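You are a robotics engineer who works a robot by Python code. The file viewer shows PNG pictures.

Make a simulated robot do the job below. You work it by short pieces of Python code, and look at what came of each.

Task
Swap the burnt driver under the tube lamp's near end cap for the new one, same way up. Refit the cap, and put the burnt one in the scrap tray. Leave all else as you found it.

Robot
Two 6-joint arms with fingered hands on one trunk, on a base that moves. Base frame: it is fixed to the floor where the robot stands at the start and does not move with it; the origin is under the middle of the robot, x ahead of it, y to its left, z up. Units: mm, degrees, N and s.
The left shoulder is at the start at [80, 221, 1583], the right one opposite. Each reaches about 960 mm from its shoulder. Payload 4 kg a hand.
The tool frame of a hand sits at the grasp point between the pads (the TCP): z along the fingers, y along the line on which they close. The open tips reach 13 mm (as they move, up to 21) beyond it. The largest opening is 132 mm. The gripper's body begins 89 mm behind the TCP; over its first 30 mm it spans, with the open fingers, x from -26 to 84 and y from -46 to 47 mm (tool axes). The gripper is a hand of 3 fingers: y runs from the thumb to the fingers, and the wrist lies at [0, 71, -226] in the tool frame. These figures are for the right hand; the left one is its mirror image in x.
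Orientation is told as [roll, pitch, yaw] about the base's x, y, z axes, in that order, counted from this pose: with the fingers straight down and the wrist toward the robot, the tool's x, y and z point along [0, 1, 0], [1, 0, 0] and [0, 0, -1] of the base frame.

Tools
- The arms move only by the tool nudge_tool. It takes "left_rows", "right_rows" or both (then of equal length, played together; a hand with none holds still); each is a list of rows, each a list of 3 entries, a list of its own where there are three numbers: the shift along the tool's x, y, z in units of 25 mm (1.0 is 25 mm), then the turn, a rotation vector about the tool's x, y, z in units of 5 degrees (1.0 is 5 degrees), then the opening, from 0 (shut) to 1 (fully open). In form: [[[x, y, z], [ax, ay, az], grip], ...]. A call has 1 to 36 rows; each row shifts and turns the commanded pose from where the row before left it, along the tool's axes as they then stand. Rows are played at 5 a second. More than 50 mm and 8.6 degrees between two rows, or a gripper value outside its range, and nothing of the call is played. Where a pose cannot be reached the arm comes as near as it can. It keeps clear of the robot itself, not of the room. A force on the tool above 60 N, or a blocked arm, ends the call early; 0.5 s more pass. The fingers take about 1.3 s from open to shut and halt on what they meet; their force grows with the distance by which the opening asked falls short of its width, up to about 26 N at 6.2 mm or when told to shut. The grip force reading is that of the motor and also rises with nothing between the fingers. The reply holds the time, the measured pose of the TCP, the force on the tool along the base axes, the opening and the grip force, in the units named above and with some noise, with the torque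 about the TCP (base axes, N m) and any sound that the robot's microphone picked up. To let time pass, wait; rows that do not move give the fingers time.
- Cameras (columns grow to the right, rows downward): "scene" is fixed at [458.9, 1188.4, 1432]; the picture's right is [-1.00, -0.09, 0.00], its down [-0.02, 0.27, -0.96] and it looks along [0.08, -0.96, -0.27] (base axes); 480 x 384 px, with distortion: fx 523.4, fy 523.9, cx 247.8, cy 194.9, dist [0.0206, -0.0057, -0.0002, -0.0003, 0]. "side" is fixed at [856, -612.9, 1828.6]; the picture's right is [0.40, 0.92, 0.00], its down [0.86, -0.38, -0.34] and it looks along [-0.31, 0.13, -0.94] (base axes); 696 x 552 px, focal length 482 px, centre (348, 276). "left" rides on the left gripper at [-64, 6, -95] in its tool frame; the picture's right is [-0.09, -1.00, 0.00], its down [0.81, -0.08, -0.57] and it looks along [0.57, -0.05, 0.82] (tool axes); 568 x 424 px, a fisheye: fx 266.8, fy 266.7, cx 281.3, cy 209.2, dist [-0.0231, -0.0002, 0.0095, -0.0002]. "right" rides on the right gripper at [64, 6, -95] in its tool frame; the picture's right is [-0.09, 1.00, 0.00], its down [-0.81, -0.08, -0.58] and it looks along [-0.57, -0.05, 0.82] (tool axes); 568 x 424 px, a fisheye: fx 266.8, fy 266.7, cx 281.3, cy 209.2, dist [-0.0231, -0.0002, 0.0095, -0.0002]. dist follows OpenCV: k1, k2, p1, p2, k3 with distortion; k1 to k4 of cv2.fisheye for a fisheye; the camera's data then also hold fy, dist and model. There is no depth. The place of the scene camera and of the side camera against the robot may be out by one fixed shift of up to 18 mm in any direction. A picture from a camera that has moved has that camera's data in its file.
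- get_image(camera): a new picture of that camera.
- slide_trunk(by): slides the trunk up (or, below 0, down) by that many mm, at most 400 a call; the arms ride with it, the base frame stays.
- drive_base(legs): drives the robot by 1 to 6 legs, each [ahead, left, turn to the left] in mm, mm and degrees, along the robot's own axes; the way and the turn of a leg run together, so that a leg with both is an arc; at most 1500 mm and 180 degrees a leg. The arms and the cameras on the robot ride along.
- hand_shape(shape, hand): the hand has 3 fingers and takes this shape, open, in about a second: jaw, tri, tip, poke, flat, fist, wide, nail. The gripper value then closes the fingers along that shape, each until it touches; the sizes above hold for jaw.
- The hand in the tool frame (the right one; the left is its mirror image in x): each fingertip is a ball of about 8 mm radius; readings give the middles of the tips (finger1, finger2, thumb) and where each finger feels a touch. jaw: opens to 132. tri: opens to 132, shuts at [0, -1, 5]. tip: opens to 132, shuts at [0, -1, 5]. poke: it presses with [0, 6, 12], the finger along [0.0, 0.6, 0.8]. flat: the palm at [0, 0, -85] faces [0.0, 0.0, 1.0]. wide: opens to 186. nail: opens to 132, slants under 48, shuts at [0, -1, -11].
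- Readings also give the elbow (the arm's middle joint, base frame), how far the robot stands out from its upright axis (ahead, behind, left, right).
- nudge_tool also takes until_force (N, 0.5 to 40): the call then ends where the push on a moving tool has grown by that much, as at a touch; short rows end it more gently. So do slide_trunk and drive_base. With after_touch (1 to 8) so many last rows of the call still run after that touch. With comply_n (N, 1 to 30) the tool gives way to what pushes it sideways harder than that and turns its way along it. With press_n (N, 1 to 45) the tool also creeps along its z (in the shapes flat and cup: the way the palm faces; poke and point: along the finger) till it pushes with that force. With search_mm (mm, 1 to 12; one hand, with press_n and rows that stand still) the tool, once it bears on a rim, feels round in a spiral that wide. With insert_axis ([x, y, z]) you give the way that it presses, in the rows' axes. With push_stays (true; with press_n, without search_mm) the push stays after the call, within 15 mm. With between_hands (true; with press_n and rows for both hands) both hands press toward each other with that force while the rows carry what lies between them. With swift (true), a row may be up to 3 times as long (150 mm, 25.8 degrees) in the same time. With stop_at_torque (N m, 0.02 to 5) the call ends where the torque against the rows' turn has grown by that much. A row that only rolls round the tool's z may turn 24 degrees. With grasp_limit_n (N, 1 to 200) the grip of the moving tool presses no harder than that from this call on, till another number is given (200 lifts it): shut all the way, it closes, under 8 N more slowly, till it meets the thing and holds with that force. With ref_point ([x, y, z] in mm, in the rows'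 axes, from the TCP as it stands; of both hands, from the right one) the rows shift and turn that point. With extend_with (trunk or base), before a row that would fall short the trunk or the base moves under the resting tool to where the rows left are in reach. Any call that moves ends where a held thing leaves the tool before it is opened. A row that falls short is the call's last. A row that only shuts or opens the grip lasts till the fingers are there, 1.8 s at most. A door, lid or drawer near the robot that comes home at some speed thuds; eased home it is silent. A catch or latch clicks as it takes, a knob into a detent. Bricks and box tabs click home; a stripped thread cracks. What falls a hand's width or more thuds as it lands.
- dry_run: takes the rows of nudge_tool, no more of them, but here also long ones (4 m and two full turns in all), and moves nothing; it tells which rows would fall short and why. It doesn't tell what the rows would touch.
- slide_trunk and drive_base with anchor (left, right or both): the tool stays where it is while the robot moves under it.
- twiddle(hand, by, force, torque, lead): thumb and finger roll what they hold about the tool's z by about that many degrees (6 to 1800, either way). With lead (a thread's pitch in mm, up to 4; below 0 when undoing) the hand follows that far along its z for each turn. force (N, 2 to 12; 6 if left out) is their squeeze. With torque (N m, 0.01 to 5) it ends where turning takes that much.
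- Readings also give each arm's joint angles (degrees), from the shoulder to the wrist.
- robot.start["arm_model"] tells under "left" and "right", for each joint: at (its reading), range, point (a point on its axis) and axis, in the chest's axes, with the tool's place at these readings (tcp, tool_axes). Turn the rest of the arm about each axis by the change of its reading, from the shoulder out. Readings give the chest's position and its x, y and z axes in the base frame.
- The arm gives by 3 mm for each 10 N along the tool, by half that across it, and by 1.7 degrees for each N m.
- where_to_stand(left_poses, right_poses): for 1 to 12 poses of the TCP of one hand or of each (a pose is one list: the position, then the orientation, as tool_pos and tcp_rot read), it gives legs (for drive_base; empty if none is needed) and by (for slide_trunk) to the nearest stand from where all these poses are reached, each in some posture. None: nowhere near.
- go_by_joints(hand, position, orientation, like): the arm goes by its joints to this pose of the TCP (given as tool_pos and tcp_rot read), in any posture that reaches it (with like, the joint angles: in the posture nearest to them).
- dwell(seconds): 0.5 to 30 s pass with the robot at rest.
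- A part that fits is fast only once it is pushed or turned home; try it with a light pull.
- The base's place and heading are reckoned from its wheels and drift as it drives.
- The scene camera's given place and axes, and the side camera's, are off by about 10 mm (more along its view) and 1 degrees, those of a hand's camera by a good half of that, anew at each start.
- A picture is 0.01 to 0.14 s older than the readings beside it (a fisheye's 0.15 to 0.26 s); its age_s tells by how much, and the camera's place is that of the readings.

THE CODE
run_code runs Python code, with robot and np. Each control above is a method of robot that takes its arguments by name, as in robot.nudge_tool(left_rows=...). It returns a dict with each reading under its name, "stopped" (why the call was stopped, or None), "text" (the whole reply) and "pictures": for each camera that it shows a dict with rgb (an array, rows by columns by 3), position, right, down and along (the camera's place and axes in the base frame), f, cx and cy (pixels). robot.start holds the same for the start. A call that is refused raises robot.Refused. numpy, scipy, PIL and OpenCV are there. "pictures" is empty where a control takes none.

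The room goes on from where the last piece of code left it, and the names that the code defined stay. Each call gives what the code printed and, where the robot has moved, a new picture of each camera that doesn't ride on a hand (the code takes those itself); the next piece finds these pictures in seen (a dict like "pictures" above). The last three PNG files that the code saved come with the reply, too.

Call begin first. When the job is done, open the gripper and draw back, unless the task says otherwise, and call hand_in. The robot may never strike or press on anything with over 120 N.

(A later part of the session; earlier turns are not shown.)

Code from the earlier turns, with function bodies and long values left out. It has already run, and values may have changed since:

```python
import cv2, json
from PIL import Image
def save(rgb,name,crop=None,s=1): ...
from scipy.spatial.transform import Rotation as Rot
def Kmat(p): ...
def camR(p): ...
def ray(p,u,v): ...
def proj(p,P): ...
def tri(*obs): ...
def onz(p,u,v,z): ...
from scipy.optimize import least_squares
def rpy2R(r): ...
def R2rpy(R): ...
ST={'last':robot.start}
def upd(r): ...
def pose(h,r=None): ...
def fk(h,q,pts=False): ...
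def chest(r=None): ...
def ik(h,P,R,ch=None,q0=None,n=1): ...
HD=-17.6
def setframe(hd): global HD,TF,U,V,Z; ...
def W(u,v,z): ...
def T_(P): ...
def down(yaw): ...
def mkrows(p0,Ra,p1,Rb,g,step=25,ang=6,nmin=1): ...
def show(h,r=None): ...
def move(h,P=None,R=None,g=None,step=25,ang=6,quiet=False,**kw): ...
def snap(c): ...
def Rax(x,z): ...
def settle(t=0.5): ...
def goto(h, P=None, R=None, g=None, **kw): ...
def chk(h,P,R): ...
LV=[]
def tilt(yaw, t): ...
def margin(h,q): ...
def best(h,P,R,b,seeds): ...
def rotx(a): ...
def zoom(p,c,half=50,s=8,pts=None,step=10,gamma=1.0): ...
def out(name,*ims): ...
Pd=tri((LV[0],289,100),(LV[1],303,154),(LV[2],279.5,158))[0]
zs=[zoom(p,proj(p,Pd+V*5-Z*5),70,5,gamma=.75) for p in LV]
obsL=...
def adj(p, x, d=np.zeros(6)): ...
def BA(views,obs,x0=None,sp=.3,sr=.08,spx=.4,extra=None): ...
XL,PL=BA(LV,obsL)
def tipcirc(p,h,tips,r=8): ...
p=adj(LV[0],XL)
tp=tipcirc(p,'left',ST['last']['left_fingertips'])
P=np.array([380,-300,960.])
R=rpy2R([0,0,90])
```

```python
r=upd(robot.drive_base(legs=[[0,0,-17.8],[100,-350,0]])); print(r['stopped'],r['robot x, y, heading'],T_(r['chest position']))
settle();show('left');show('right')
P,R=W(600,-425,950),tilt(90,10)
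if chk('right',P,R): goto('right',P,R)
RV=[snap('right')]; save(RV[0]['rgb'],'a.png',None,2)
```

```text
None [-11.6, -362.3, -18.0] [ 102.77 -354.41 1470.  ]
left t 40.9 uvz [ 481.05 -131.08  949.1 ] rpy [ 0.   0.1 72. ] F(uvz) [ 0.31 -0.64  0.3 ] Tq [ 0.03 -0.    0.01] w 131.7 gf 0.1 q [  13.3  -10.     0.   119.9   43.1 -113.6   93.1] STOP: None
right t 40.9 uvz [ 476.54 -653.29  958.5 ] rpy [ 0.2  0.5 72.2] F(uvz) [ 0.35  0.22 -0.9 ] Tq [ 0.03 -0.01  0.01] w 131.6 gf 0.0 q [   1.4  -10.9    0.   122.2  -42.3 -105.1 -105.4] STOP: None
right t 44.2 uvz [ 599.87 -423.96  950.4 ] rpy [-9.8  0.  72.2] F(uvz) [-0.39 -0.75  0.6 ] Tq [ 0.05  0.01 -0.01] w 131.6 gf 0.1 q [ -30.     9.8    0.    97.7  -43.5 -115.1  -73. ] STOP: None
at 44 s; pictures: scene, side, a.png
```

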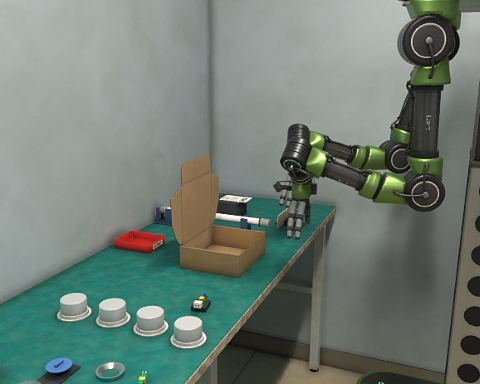

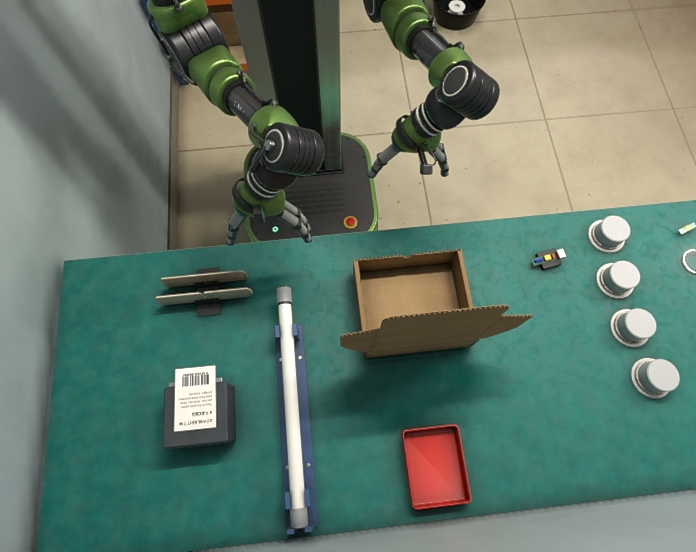

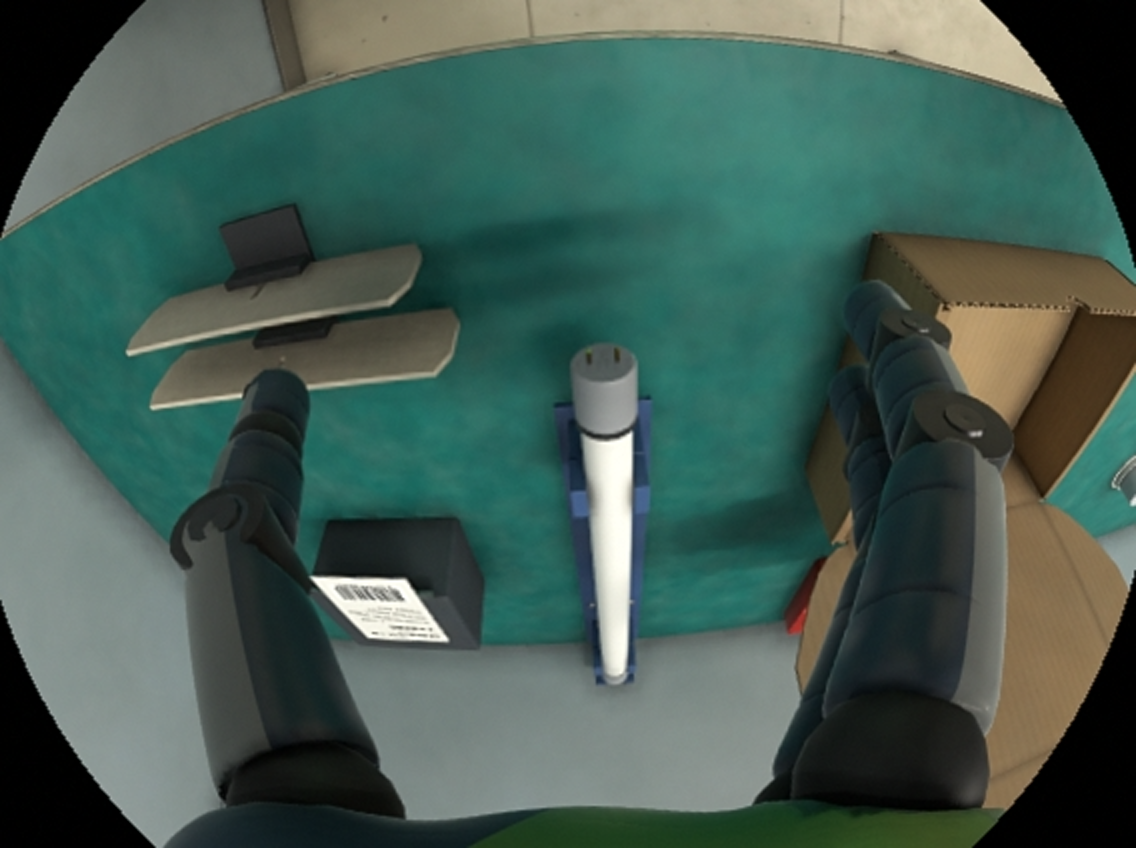

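```python
for P,R in [(W(660,-415,905),tilt(90,10)),(W(665,-420,910),tilt(135,5)),(W(665,-415,910),tilt(170,10)),(W(640,-415,910),tilt(110,40)),(W(630,-410,905),tilt(65,45))]:
    if chk('right',P,R):
        goto('right',P,R); RV.append(snap('right'))
print(len(RV))
save(RV[1]['rgb'],'a.png',None,2);save(RV[-2]['rgb'],'b.png',None,2);save(RV[-1]['rgb'],'c.png',None,2)
```

```text
right t 46.8 uvz [ 660.79 -415.24  903.3 ] rpy [-10.3  -0.2  72.8] F(uvz) [ 1.13 -0.59 -0.3 ] Tq [0.02 0.02 0.03] w 131.6 gf 0.1 q [ -27.4   17.7    0.    79.   -40.9 -104.6  -67.3] STOP: None
right t 49.4 uvz [ 665.89 -421.07  911.8 ] rpy [ -4.7   0.1 117.1] F(uvz) [-0.92 -0.08  0.9 ] Tq [ 0.01 -0.02 -0.01] w 131.6 gf 0.1 q [ -24.3   12.6    0.    87.9  -35.9  -81.6 -109.7] STOP: None
right t 51.7 uvz [ 664.96 -412.86  909.9 ] rpy [-10.3   0.1 152.5] F(uvz) [-0.2  -1.01 -0.7 ] Tq [ 0.   -0.01 -0.01] w 131.6 gf 0.0 q [ -17.9    7.2    0.    94.1  -11.6  -61.5 -146.9] STOP: None
right t 55.1 uvz [ 639.39 -416.25  908.7 ] rpy [-39.9   0.4  92.5] F(uvz) [ 0.38  0.12 -1.1 ] Tq [0.03 0.05 0.  ] w 131.6 gf 0.0 q [-30.2  -5.6   0.  100.1 -49.7 -70.8 -58.3] STOP: None
right t 57.9 uvz [ 629.98 -409.06  905.8 ] rpy [-44.8   0.   47.4] F(uvz) [-0.33 -0.63  0.9 ] Tq [-0.   -0.02  0.04] w 131.6 gf 0.0 q [ -41.4   10.2    0.    79.3  -54.  -111.3  -17.5] STOP: None
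6
at 58 s; pictures: scene, side, a.png, b.png, c.png
```

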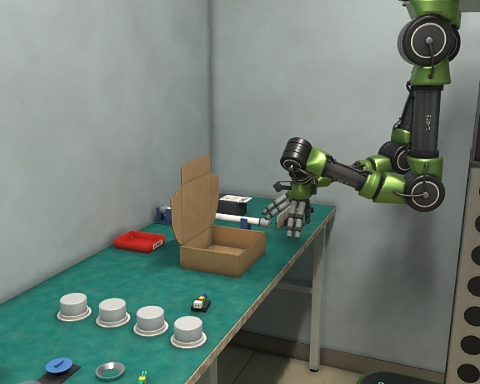

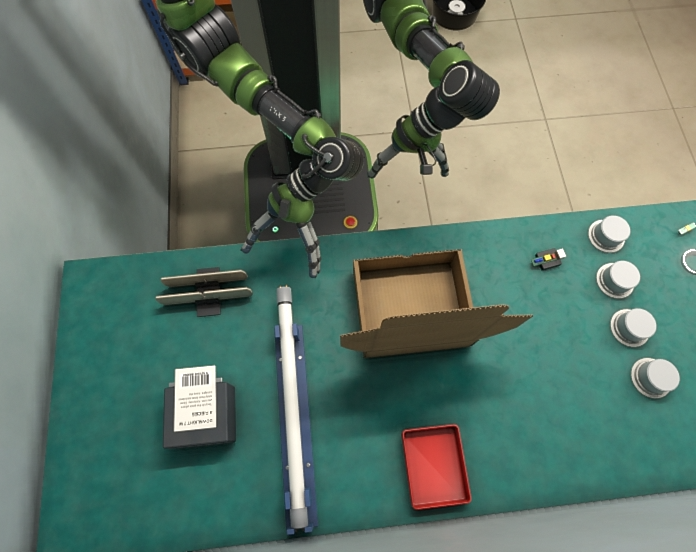

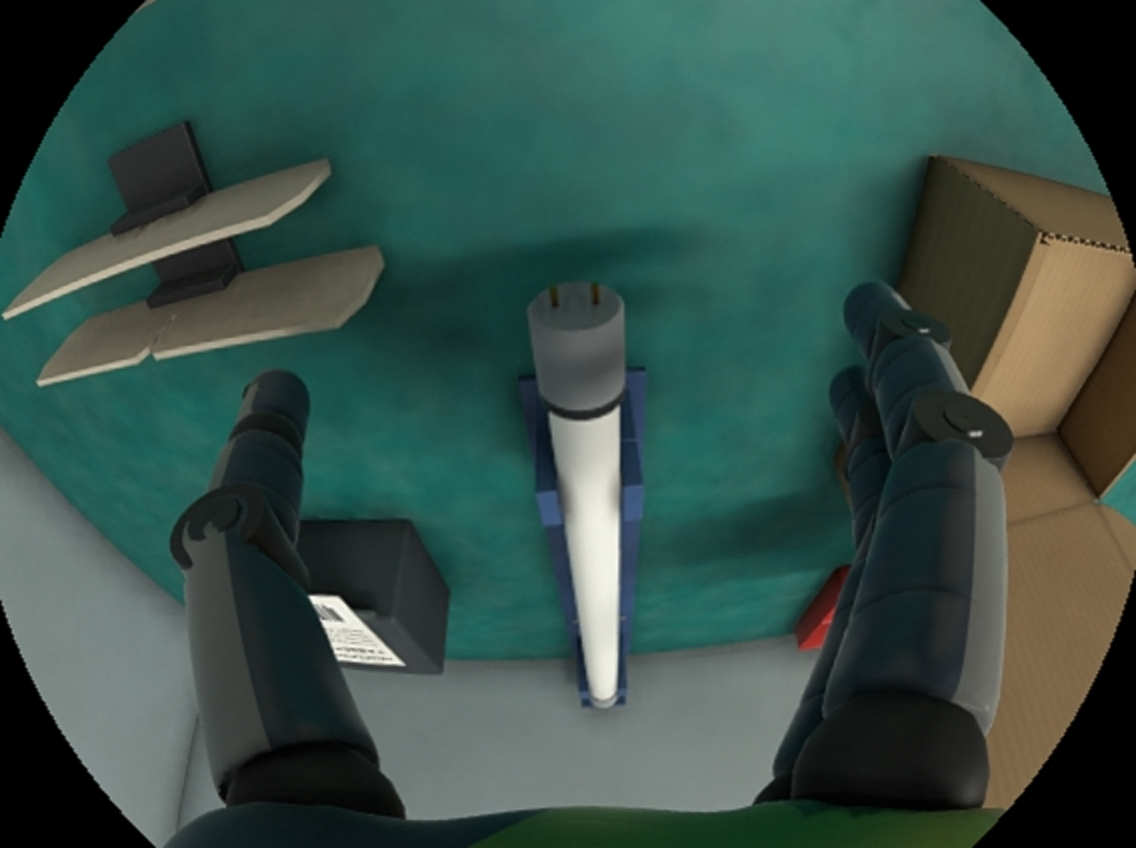

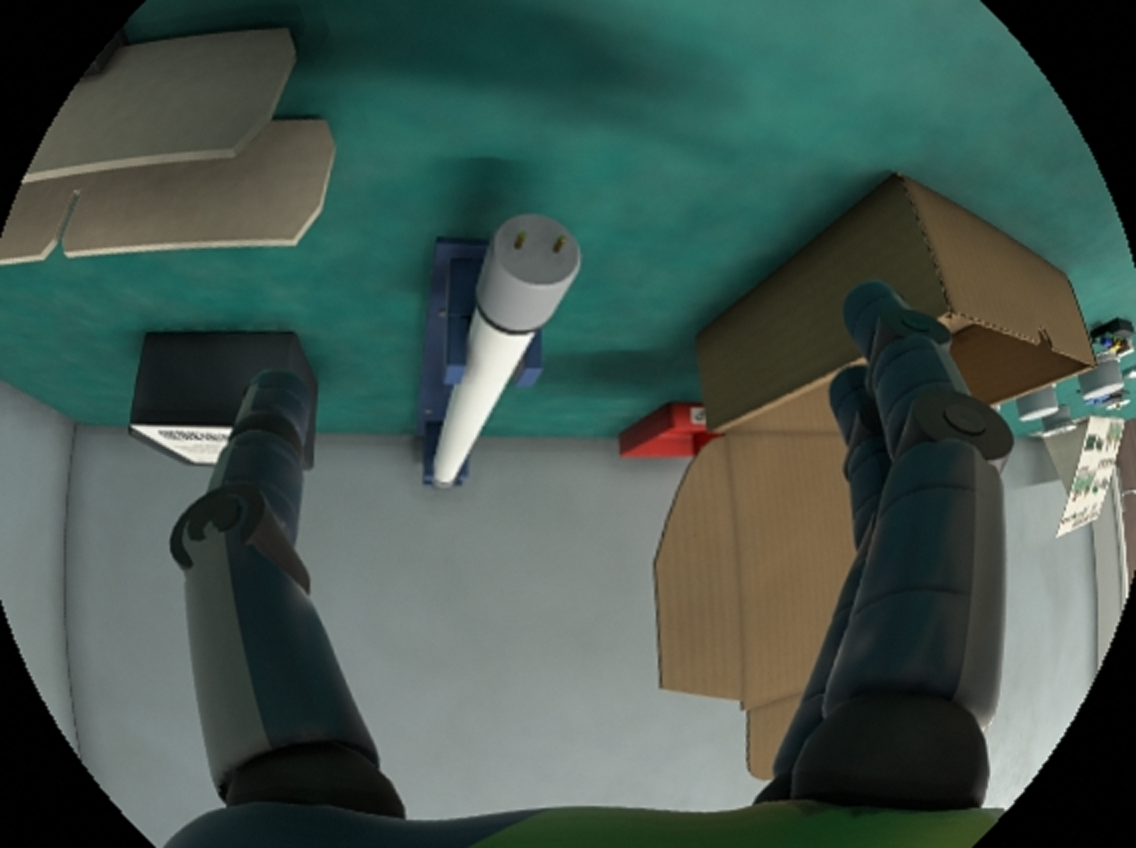

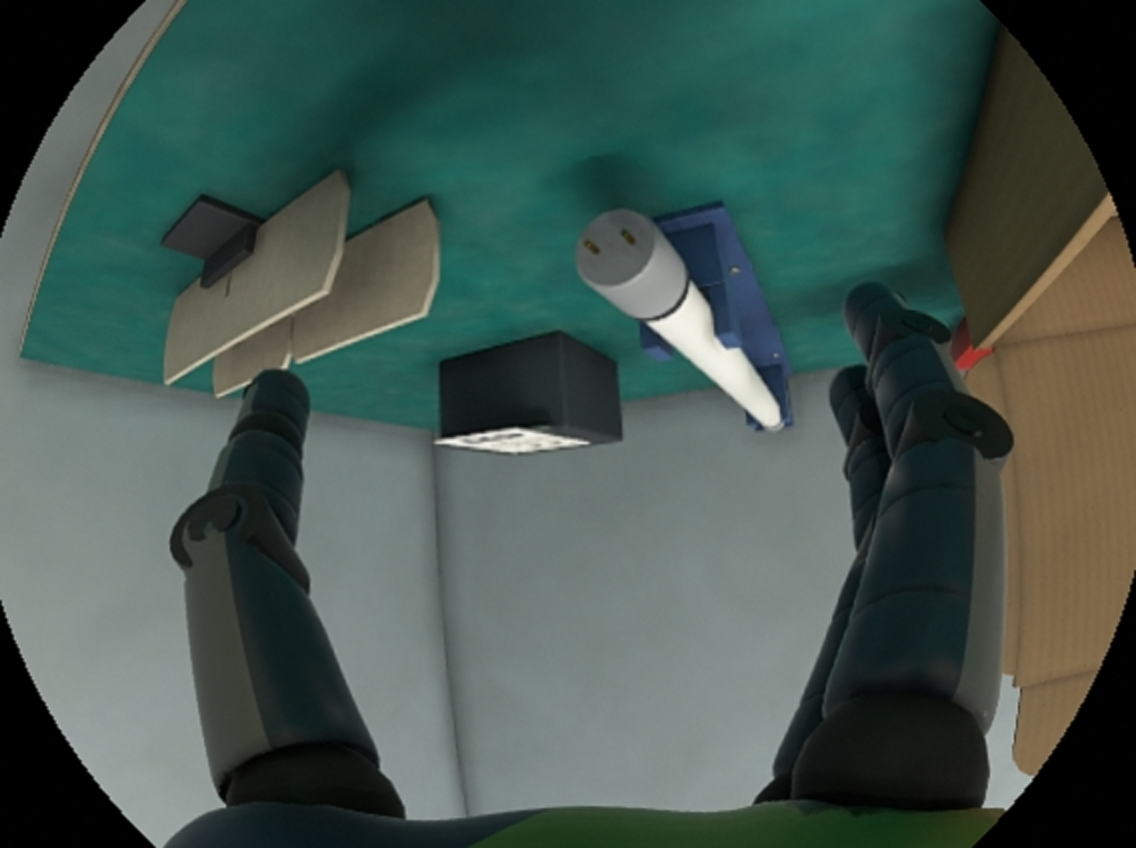

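```python
save(RV[2]['rgb'],'a.png',None,2);save(RV[3]['rgb'],'b.png',None,2)
Pc=tri((RV[1],288,153),(RV[4],269,124.5),(RV[5],307,123.5))[0];print(T_(Pc))
zs=[zoom(p,proj(p,Pc+U*15),45,5,gamma=.8) for p in RV]
Image.fromarray(np.vstack([np.hstack(zs[:3]),np.hstack(zs[3:])])).save('c.png')
```

```text
[ 672.57 -409.79  847.47]
at 58 s; pictures: a.png, b.png, c.png
```

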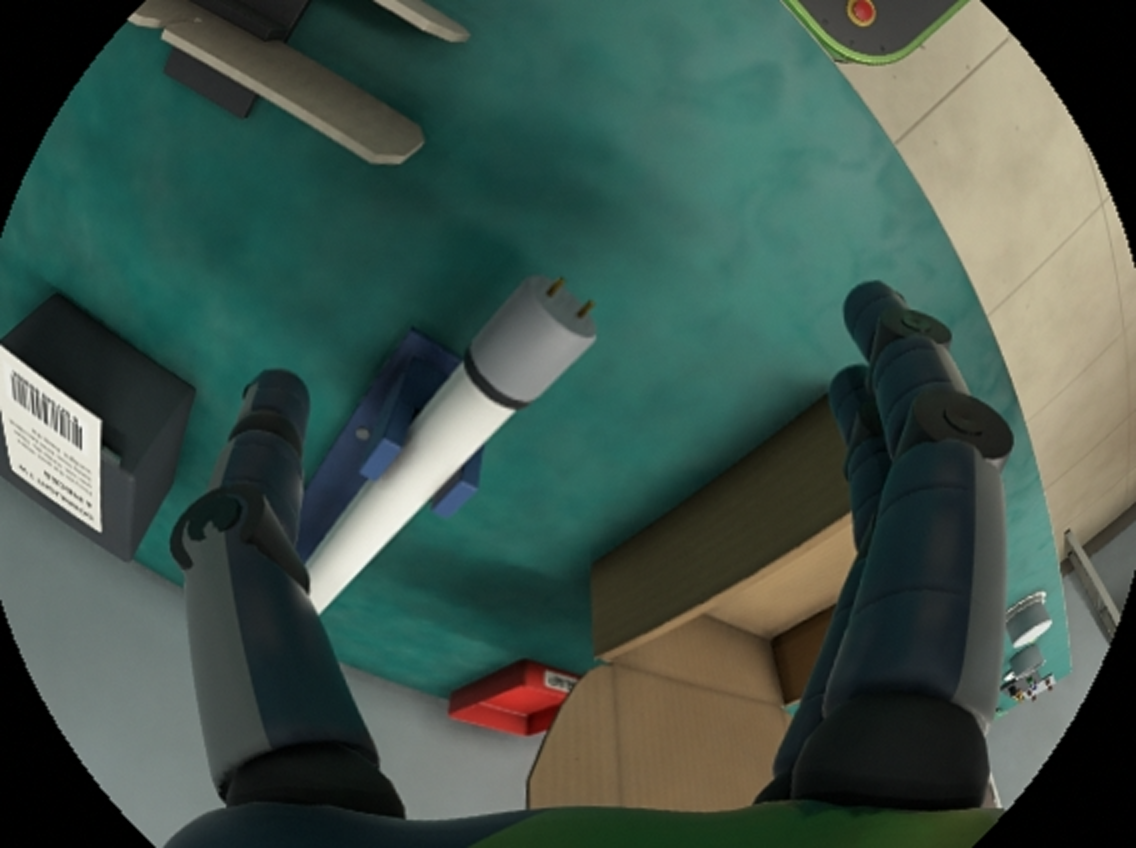

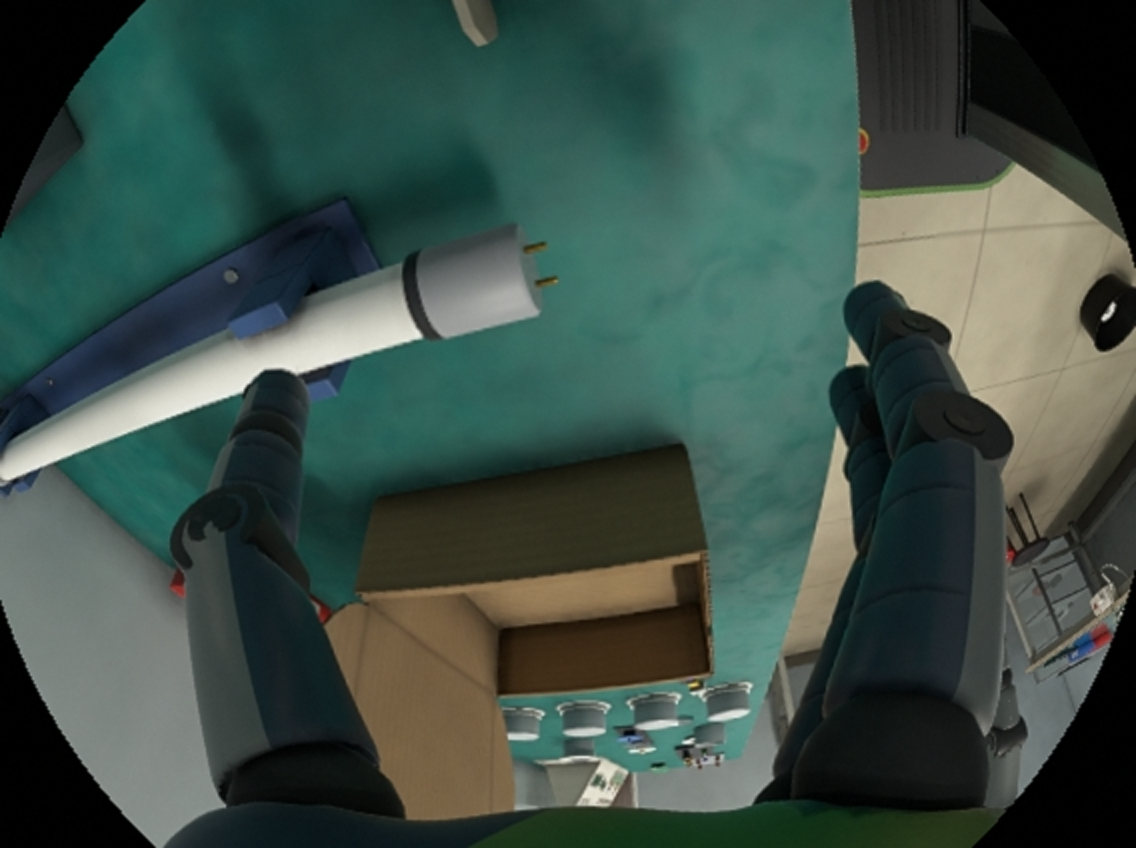

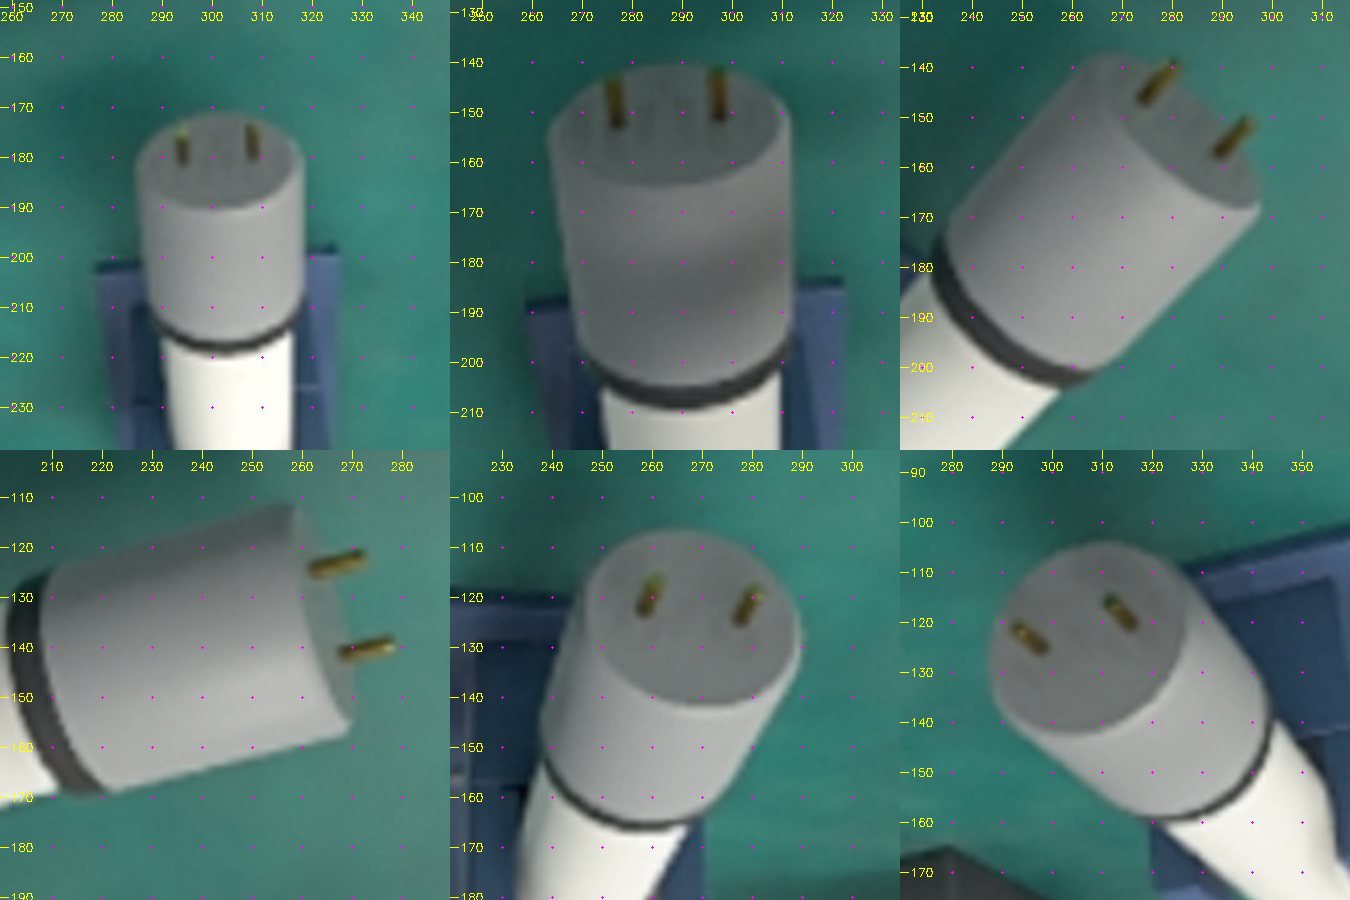

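```python
h2=lambda x,y:((x-.5)/2,(y-.5)/2)
obsR=[dict(p1=(294.2,180.8),p2=(308.2,179.8),t1=(294,175.2),t2=(307.8,174.2),c1=(276.8,202.8),c2=(325.2,199.4),k1=h2(875,233),k2=h2(807,470),q1=h2(458,517),d1=h2(438,376),d2=h2(390,306),f=h2(616,682)),
dict(p1=(277.2,152.4),p2=(297.4,151.2),t1=(276.6,143.6),t2=(297.2,142.2),c1=(258.8,189.8),c2=(322.4,185),k1=h2(930,155),q1=h2(412,520),d1=h2(338,328),d2=h2(270,224)),
dict(p1=(274.8,146.8),p2=(289.4,157.4),t1=(281,139.4),t2=(295.4,151),k2=h2(591,564),s1=h2(362,433),c1=h2(412,331),q1=h2(194,387),d1=h2(372,163),es=h2(861,10)),
dict(p1=(261.8,125),p2=(267.8,141.6),t1=(272.2,122),t2=(278.2,139.4),k1=h2(684,443),k2=h2(373,499),s1=h2(230,275),c1=h2(344,201),q1=h2(82,143)),
dict(p1=(258.4,122.8),p2=(277.8,124.6),t1=(260.8,117),t2=(281,119),k1=h2(898,173),k2=h2(697,332),s1=h2(441,313),c1=h2(437,241),q1=h2(296,332),d1=h2(296,245),d2=h2(233,156)),
dict(p1=(298,125.2),p2=(315.8,120.4),t1=(293.4,121.4),t2=(311.8,115.8),k2=h2(946,232),c2=h2(722,207),q1=h2(560,331),d1=h2(427,316),d2=h2(329,292))]
XR,PR=BA(RV,obsR,spx=.5)
for n,P in PR.items(): print(n,T_(P))
p=adj(RV[1],XR);tp=tipcirc(p,'right',ST['last']['right_fingertips'])
out('a.png',zoom(p,(135,205),45,7,tp,gamma=.6),zoom(p,(430,180),45,7,tp,gamma=.6))
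```

```text
mount [-1.28  3.69  1.18 -0.54  0.09 -0.07] sd [0.76 0.88 1.59 0.17 0.24 0.19] rms px 0.3603155711276904
[[-0.02 -0.01  0.05 -0.04  0.02  0.03]
 [ 0.04 -0.75  0.53 -0.03 -0.01 -0.02]
 [-0.09  0.23  0.07  0.05 -0.02  0.01]
 [ 0.03 -0.01 -0.06 -0.    0.04 -0.02]
 [ 0.09  0.19 -0.22 -0.02 -0.03  0.  ]
 [-0.05 -0.05 -0.17  0.06  0.03  0.01]]
c1 [ 743.58 -440.6   806.67]
c2 [ 742.31 -383.18  808.03]
d1 [ 668.79 -485.56  859.3 ]
d2 [ 629.78 -495.86  858.52]
k1 [ 635.26 -261.75  805.04]
k2 [ 833.4  -256.26  799.73]
p1 [ 674.61 -418.11  851.97]
p2 [ 674.69 -405.74  851.93]
q1 [ 853.94 -527.47  805.64]
s1 [ 810.16 -432.63  810.77]
t1 [ 668.19 -418.15  851.87]
t2 [ 668.27 -405.6   851.8 ]
at 58 s; pictures: a.png
```

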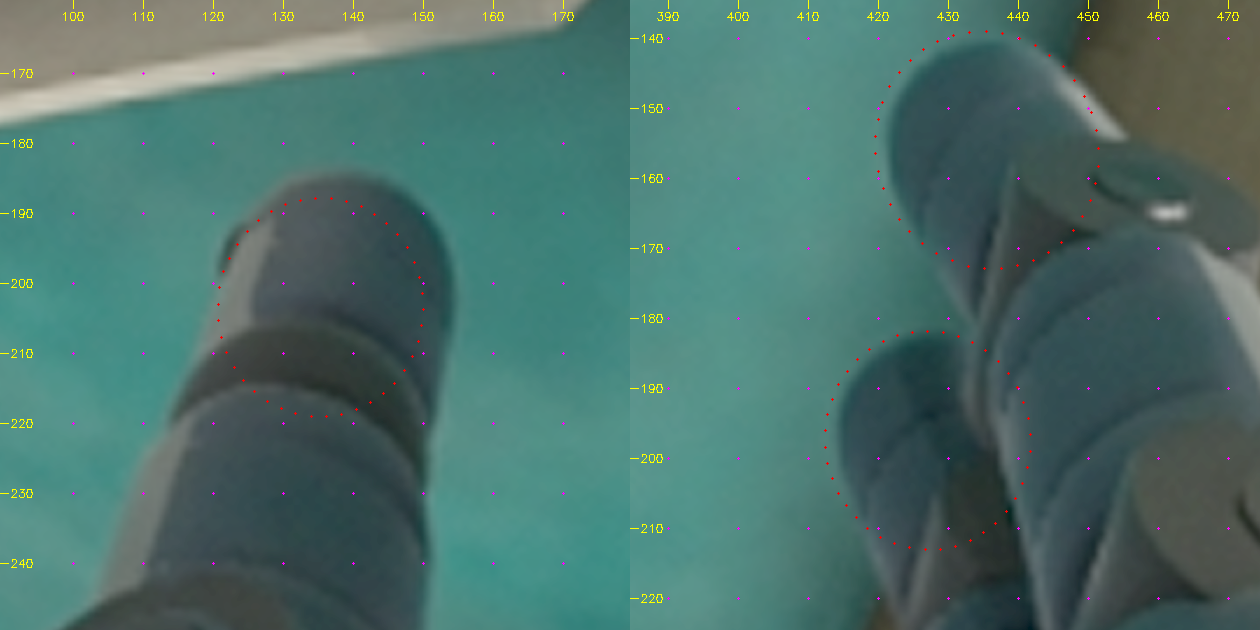

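```python
from scipy.ndimage import map_coordinates, gaussian_filter
def axis_frame(yaw,pitch):
    a=Rot.from_euler('z',HD+yaw,degrees=True).as_matrix()@Rot.from_euler('y',-pitch,degrees=True).as_matrix()
    return a[:,0],a[:,1],a[:,2]
def circ(c,fr,s,r,th):
    a,b,n=fr; return c+a*s+r*(np.outer(np.cos(th),n)+np.outer(np.sin(th),b))
def sil(p,c,fr,r,ss,side):
    a,b,n=fr;d=p['position']-c;y,z=d@b,d@n;L=np.hypot(y,z);th=np.arctan2(y,z)+side*np.arccos(r/L)
    return c+np.outer(ss,a)+r*(np.cos(th)*n+np.sin(th)*b)
def facing(p,c,fr,span,n=14):
    d=p['position']-c;return np.arctan2(d@fr[1],d@fr[2])+np.radians(np.linspace(-span,span,n))
def edge_obs(p,Q,w=3):
    if '_g' not in p: p['_g']=gaussian_filter(p['rgb'].astype(float),(.6,.6,0))
    t=np.gradient(Q,axis=0);t/=np.linalg.norm(t,axis=1)[:,None];N=np.c_[-t[:,1],t[:,0]]
    s=np.arange(-w-.5,w+.51,.25);X=Q[:,None,:]+s[None,:,None]*N[:,None,:]
    I=np.stack([map_coordinates(p['_g'][...,k],[X[...,1],X[...,0]],order=1,mode='nearest') for k in range(3)],-1)
    G=np.linalg.norm(I[:,4:]-I[:,:-4],axis=-1);sm=s[2:-2];j=G.argmax(1);g=G.max(1)
    off=[]
    for Gi,ji in zip(G,j):
        lo,hi=max(ji-4,0),min(ji+5,len(sm));wt=np.maximum(Gi[lo:hi]-.6*Gi[ji],0);off.append((wt*sm[lo:hi]).sum()/max(wt.sum(),1e-9))
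    ok=(g>8)&(j>0)&(j<len(sm)-1)&(Q[:,0]>5)&(Q[:,0]<563)&(Q[:,1]>5)&(Q[:,1]<419)
    return Q+np.array(off)[:,None]*N,N,ok
def edgefit(views,curves,x0,ws=(4,3,2,2),prior=None):
    x=np.array(x0,float)
    for w in ws:
        O=[[edge_obs(p,proj(p,C),w) for C in curves(p,x)] for p in views]
        def res(y):
            r=[((proj(p,C)-E)*N).sum(1)[ok] for p,o in zip(views,O) for C,(E,N,ok) in zip(curves(p,y),o)]
            if prior is not None: r.append(prior(y))
            return np.concatenate(r)
        s=least_squares(res,x,loss='cauchy',f_scale=.5);x=s.x
    print('n',len(s.fun),'med',np.median(np.abs(s.fun)).round(2),'x',x)
    return x
def lampcurves(p,x):
    c=W(*x[:3]);fr=axis_frame(x[3],x[4]);rc,L1,L2,rt=x[5:9];o=[]
    o.append(circ(c,fr,0,rc,np.linspace(0,6.1,30)))
    o.append(circ(c,fr,L1,rc,facing(p,c,fr,65)));o.append(circ(c,fr,L2,rc,facing(p,c,fr,50)))
    for sd in(1,-1):
        o.append(sil(p,c,fr,rc,np.linspace(3,L1-3,10),sd));o.append(sil(p,c,fr,rt,np.r_[np.linspace(45,70,6),np.linspace(130,380,14)],sd))
    return o
RVa=[adj(p,XR) for p in RV]
XT=edgefit(RVa,lampcurves,[674.4,-411.9,851.9,0,0,15,33,37,13],ws=(6,4,3,2,2))
zs=[zoom(p,proj(p,Pc+U*25),56,4,np.vstack([proj(p,C) for C in lampcurves(p,XT)]),gamma=.8) for p in RVa]
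Image.fromarray(np.vstack([np.hstack(zs[:3]),np.hstack(zs[3:])])).save('c.png')
for p in RVa: edgefit([p],lampcurves,XT,ws=(2,2),prior=lambda y:(y-XT)*np.array([.3,.3,.3,.3,.3,30,30,30,30]))
```

```text
n 634 med 0.42 x [ 674.77 -411.94  851.88   -0.16    0.22   14.68   35.87   35.89   12.91]
n 121 med 0.18 x [ 675.64 -411.81  850.51   -0.18    1.2    14.68   35.87   35.89   12.91]
n 122 med 0.19 x [ 675.15 -411.16  850.17   -0.11    0.84   14.68   35.87   35.89   12.91]
n 106 med 0.15 x [ 676.06 -411.86  849.67   -0.59    1.41   14.68   35.87   35.89   12.91]
n 106 med 0.1 x [ 674.78 -411.81  851.92   -0.29    0.37   14.68   35.87   35.89   12.91]
n 121 med 0.19 x [ 677.73 -411.3   850.73   -0.38    0.58   14.67   35.87   35.89   12.92]
n 117 med 0.18 x [ 675.9  -412.08  852.26   -0.23    0.04   14.68   35.87   35.89   12.92]
at 58 s; pictures: c.png
```

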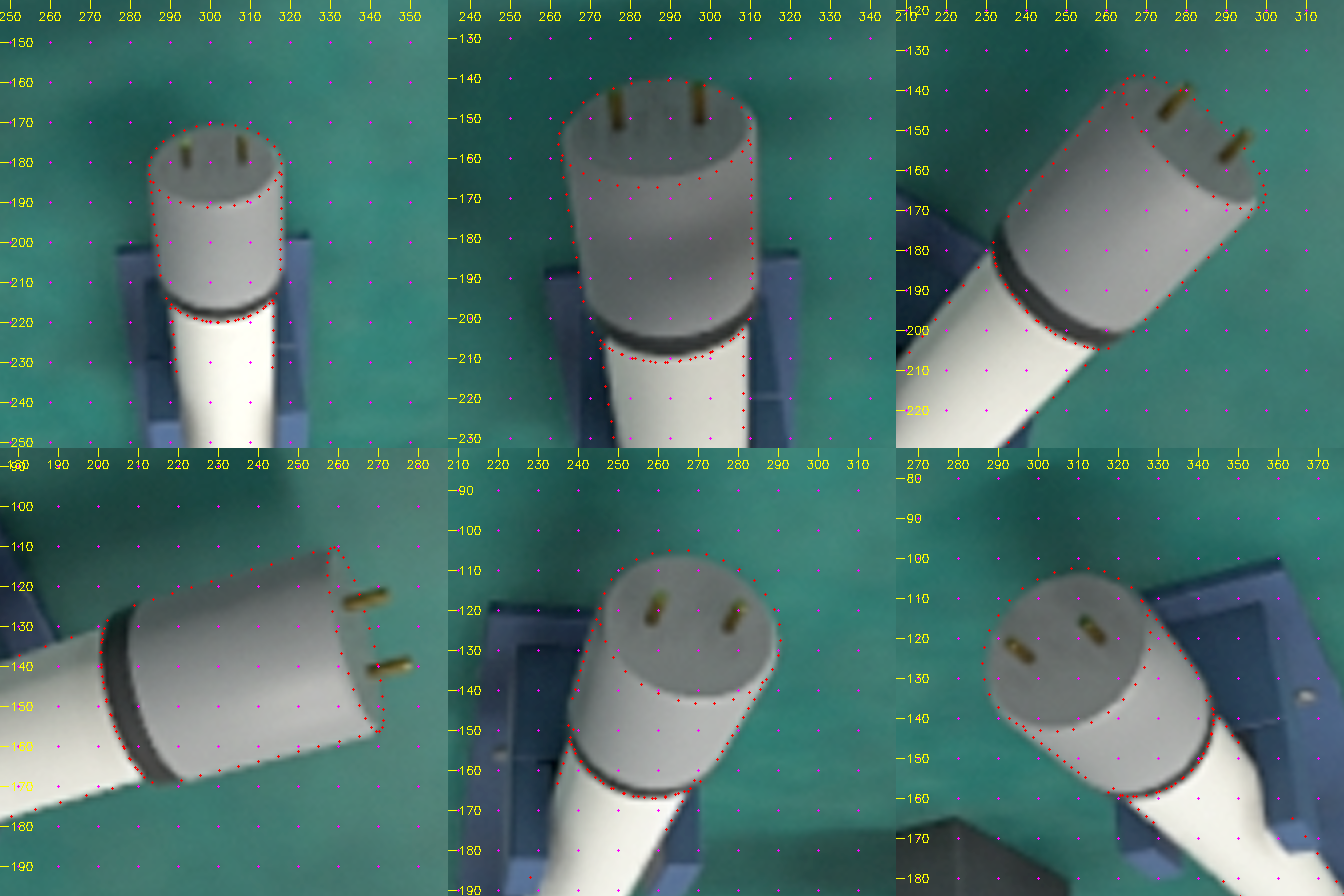

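```python
CAP=W(675,-411.8,851.5); AX=axis_frame(-0.2,0)[0]
RAX=Rax(Z,AX)
for P in (W(690,-412,851.5),W(620,-412,851.5),W(560,-520,1020),W(600,-750,950)):
    print([q.round(0).tolist() for q in ik('right',P,RAX,n=8)])
goto('right',W(560,-540,1020),tilt(80,45))
```

```text
[[-17.0, 3.0, 0.0, 47.0, 147.0, -45.0, -65.0], [-17.0, 3.0, 0.0, 47.0, -33.0, 45.0, 115.0]]
[[-22.0, -7.0, 0.0, 59.0, 153.0, -42.0, -69.0], [-22.0, -7.0, 0.0, 59.0, -27.0, 42.0, 111.0]]
[[8.0, -32.0, 0.0, 109.0, 102.0, -49.0, -17.0], [8.0, -32.0, 0.0, 109.0, -78.0, 49.0, 163.0]]
[[52.0, -5.0, 0.0, 76.0, 89.0, -92.0, -18.0], [52.0, -5.0, 0.0, 76.0, -91.0, 92.0, 162.0]]
right t 60.6 uvz [ 558.89 -540.51 1017.8 ] rpy [-44.9  -0.3  62.4] F(uvz) [-0.7  -0.43  0.5 ] Tq [-0.01  0.02  0.03] w 131.6 gf 0.1 q [-28.8 -16.1   0.  125.9 -58.2 -99.3 -50.3] STOP: None
at 61 s; pictures: scene, side
```

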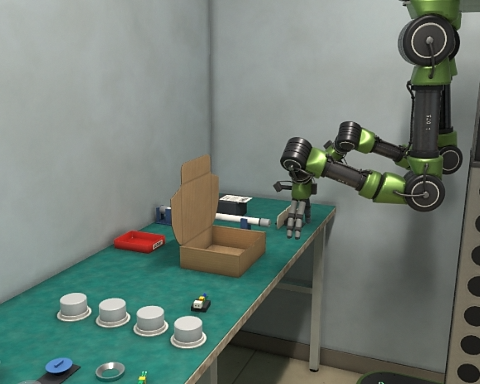

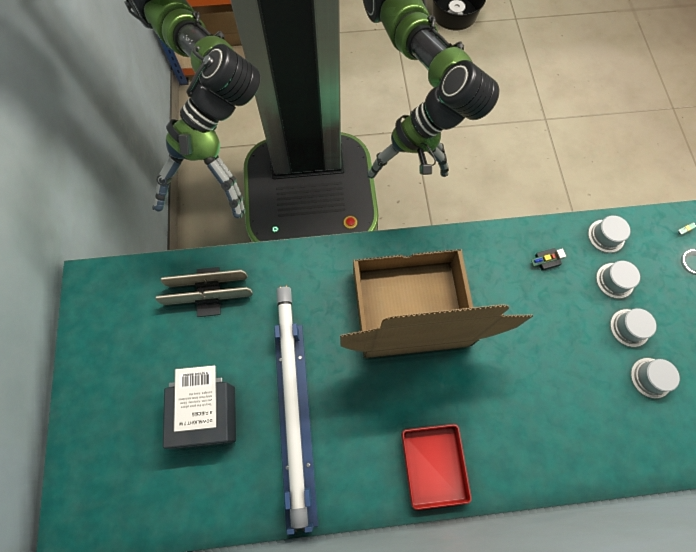

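```python
move('right',g=0.42)
P=W(590,-500,1000)
q,e=ik('right',P,RAX,q0=[8,-32,0,109,102,-49,-17]);print(q,e)
r=upd(robot.go_by_joints(hand='right',position=P.tolist(),orientation=R2rpy(RAX).tolist(),like=q.tolist())); settle(); show('right'); print(r['stopped'],ST['last']['right_fingertips'],ST['last']['chest position'])
```

```text
right t 62.2 uvz [ 559.09 -540.45 1017.7 ] rpy [-44.9  -0.3  62.4] F(uvz) [ 0.73  0.34 -0.1 ] Tq [0.02 0.02 0.  ] w 53.1 gf 0.1 q [-28.8 -16.1   0.  125.9 -58.2 -99.3 -50.3] STOP: None
[ -0.03 -26.88   0.   102.85 106.08 -42.05 -21.08] 6.520632335323035e-12
right t 66.9 uvz [ 591.07 -500.4  1000.1 ] rpy [  90.     0.  -107.6] F(uvz) [-0.54  0.04  0.3 ] Tq [ 0.01 -0.01 -0.01] w 55.2 gf 0.0 q [ -0.2 -27.2   0.  103.3 106.  -42.  -21.2] STOP: None
None [[11.4, 36.4, 4.8], [-11.7, 36.0, 4.8], [0.2, -37.4, 4.8]] [-9.5, -364.3, 1471.1]
at 67 s; pictures: scene, side
```

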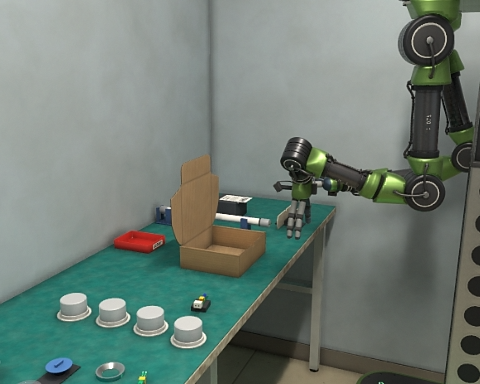

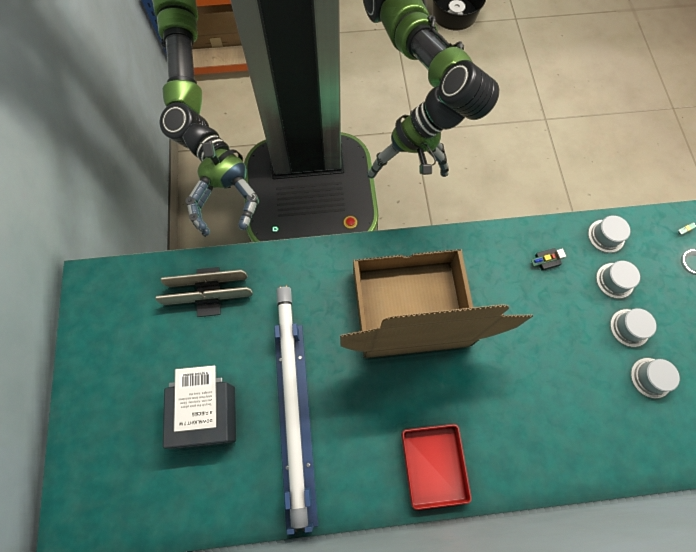

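```python
P,R=W(640,-270,950),tilt(150,-10)
if chk('left',P,R): goto('left',P,R)
r=upd(robot.slide_trunk(by=-50,anchor='both'));print(r['stopped'],r['chest position'])
for P in (W(600,-412,930),CAP-AX*50+Z*15):
    if chk('right',P,RAX): goto('right',P,RAX)
pr=snap('right');pl=snap('left');save(pr['rgb'],'a.png',None,2);save(pl['rgb'],'b.png',None,2)
```

```text
left t 70.7 uvz [ 639.52 -270.8   949.1 ] rpy [ 10.1  -0.2 132.3] F(uvz) [-0.45 -0.25 -0.4 ] Tq [-0.02 -0.03  0.03] w 131.7 gf 0.2 q [ -9.5   7.5   0.  100.4  21.4 -72.8 163.6] STOP: None
None [-8.8, -363.8, 1422.5]
right t 74.3 uvz [ 599.16 -411.81  930.1 ] rpy [  90.2    0.  -107.8] F(uvz) [ 0.39 -1.24  1.  ] Tq [ 0.03 -0.01  0.01] w 55.2 gf 0.1 q [-25.2 -21.9   0.   95.9 136.4 -21.9 -48.6] STOP: None
right t 76.8 uvz [ 625.17 -411.11  866.3 ] rpy [  89.8    0.3 -108.1] F(uvz) [-0.02  1.04  0.1 ] Tq [-0.02 -0.02  0.  ] w 55.2 gf 0.2 q [-22.8 -14.    0.   78.4 144.9 -30.5 -58.6] STOP: None
at 77 s; pictures: scene, side, a.png, b.png
```

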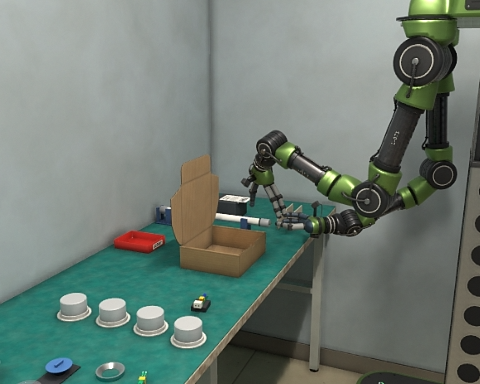

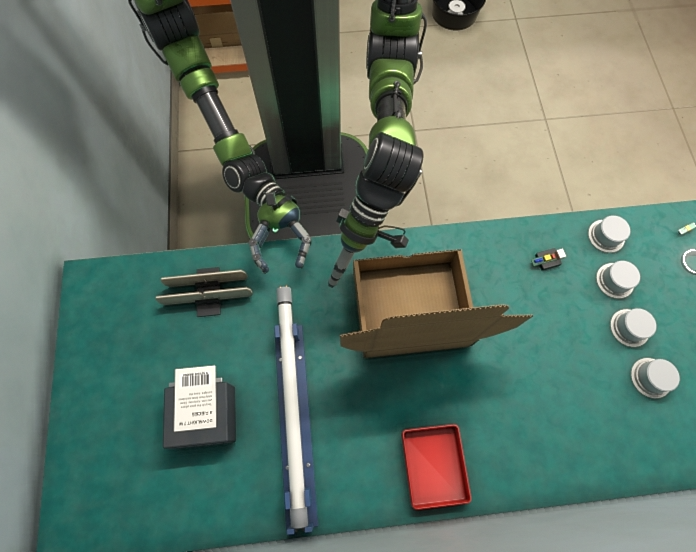

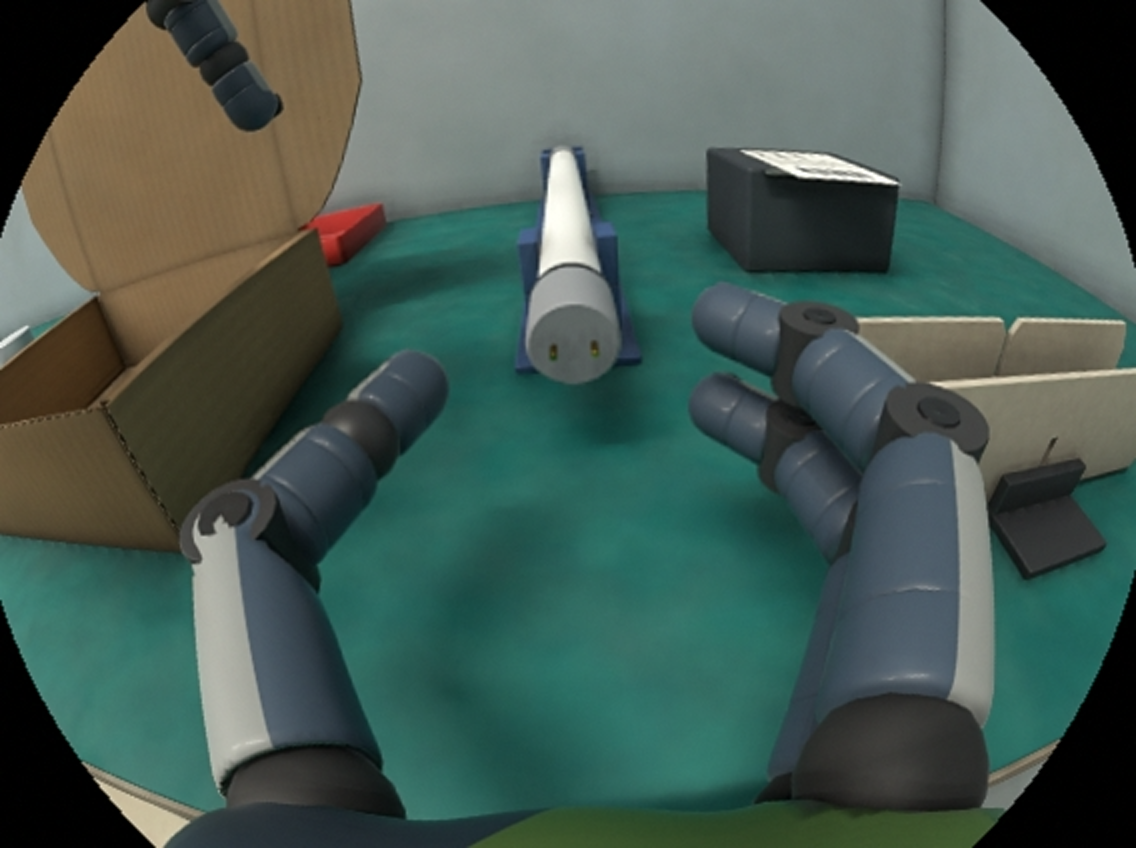

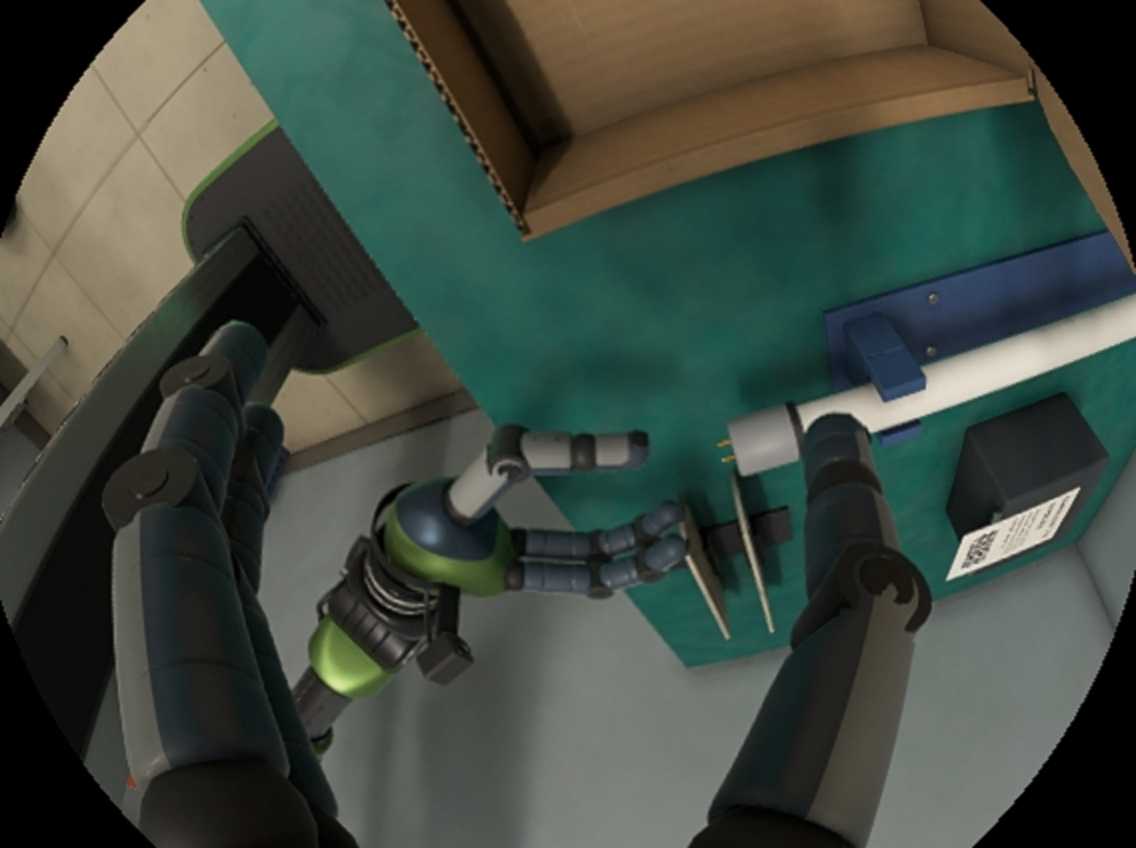

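```python
def onplane(p,u,v,P0,n):
    o,d=ray(p,u,v);return o+d*((P0-o)@n)/(d@n)
pa=adj(pr,XR);P,R=pa['tcp']
for nm,uv,x in [('knuckle c',h2(938,410),20),('knuckle out',h2(988,432),20),('prox out',h2(993,600),12),('thumb kn',h2(181,535),8),('dist kn',h2(820,316),19)]:
    print(nm,R.T@(onplane(pa,*uv,P+R[:,0]*x,R[:,0])-P))
for nm,o in [('far div edge',((RVa[1],*h2(383,264)),(RVa[4],*h2(335,152)),(RVa[5],*h2(439,232)))),('far div edge top',((RVa[4],*h2(323,206)),(RVa[5],*h2(438,282)))),('near div',((RVa[1],*h2(330,172)),(RVa[4],*h2(296,58)),(RVa[5],*h2(351,193))))]:
    Q,e=tri(*o);print(nm,T_(Q),e)
edgefit([pa],lampcurves,XT,ws=(4,2,2),prior=lambda y:(y-XT)*np.array([.3,.3,.3,.3,3,30,30,30,30]))
print(T_(tri((pa,*h2(574,346)),(adj(pl,XL),*h2(733,450)))[0]))
```

```text
knuckle c [ 20.    55.67 -44.49]
knuckle out [ 20.    61.74 -50.66]
prox out [ 12.    51.93 -72.27]
thumb kn [  8.   -65.75 -49.15]
dist kn [ 19.    49.94 -11.14]
far div edge [ 665.33 -478.11  826.54] [1.08 1.43 1.29]
far div edge top [ 666.37 -478.96  847.85] [1.03 1.03]
near div [ 628.8  -488.79  822.03] [0.57 0.59 0.46]
n 112 med 0.17 x [ 674.7  -412.55  850.5    -0.09   -0.6    14.68   35.87   35.89   12.92]
[ 673.08 -412.74  850.16]
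at 77 s; pictures: none, as the robot has not moved
```

```python
def err(h,P,R):
    p,Ra=pose(h);return np.linalg.norm(p-P),np.degrees(np.linalg.norm(Rot.from_matrix(Ra.T@R).as_rotvec()))
def servo(h,P,R,g=None,tol=.4,tola=.2,n=3,**kw):
    for i in range(n):
        r=move(h,P,R,g,quiet=True,**kw)
        if r['stopped']: show(h); return False
        settle();e=err(h,P,R)
        if e[0]<tol and e[1]<tola: break
    show(h); return True
CAP=W(675,-412.3,851)
G0=CAP-2*RAX[:,1]
servo('right',G0-AX*35,RAX,g=0.34,step=10)
servo('right',G0+AX*13,RAX,step=6,until_force=4)
pr=snap('right');pl=snap('left');save(pr['rgb'],'a.png',None,2);save(pl['rgb'],'b.png',(200,130,480,330),4)
print(ST['last']['right_fingertips'])
```

```text
right t 80.5 uvz [ 639.67 -409.87  852.1 ] rpy [  89.9    0.1 -108.2] F(uvz) [-1.19 -1.22  0.4 ] Tq [ 0.01 -0.02  0.  ] w 44.4 gf 0.0 q [-21.6 -10.8   0.   72.8 145.1 -33.  -59.5] STOP: None
right t 86.1 uvz [ 687.99 -410.7   850.9 ] rpy [  90.3   -0.2 -107.6] F(uvz) [ 0.4  -0.92 -0.7 ] Tq [-0.02 -0.02 -0.02] w 44.4 gf 0.1 q [-17.9  -3.8   0.   65.7 139.1 -35.6 -55. ] STOP: None
[[12.3, 29.7, 5.0], [-12.0, 30.1, 5.4], [-0.2, -31.1, 4.5]]
at 86 s; pictures: scene, side, a.png, b.png
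```

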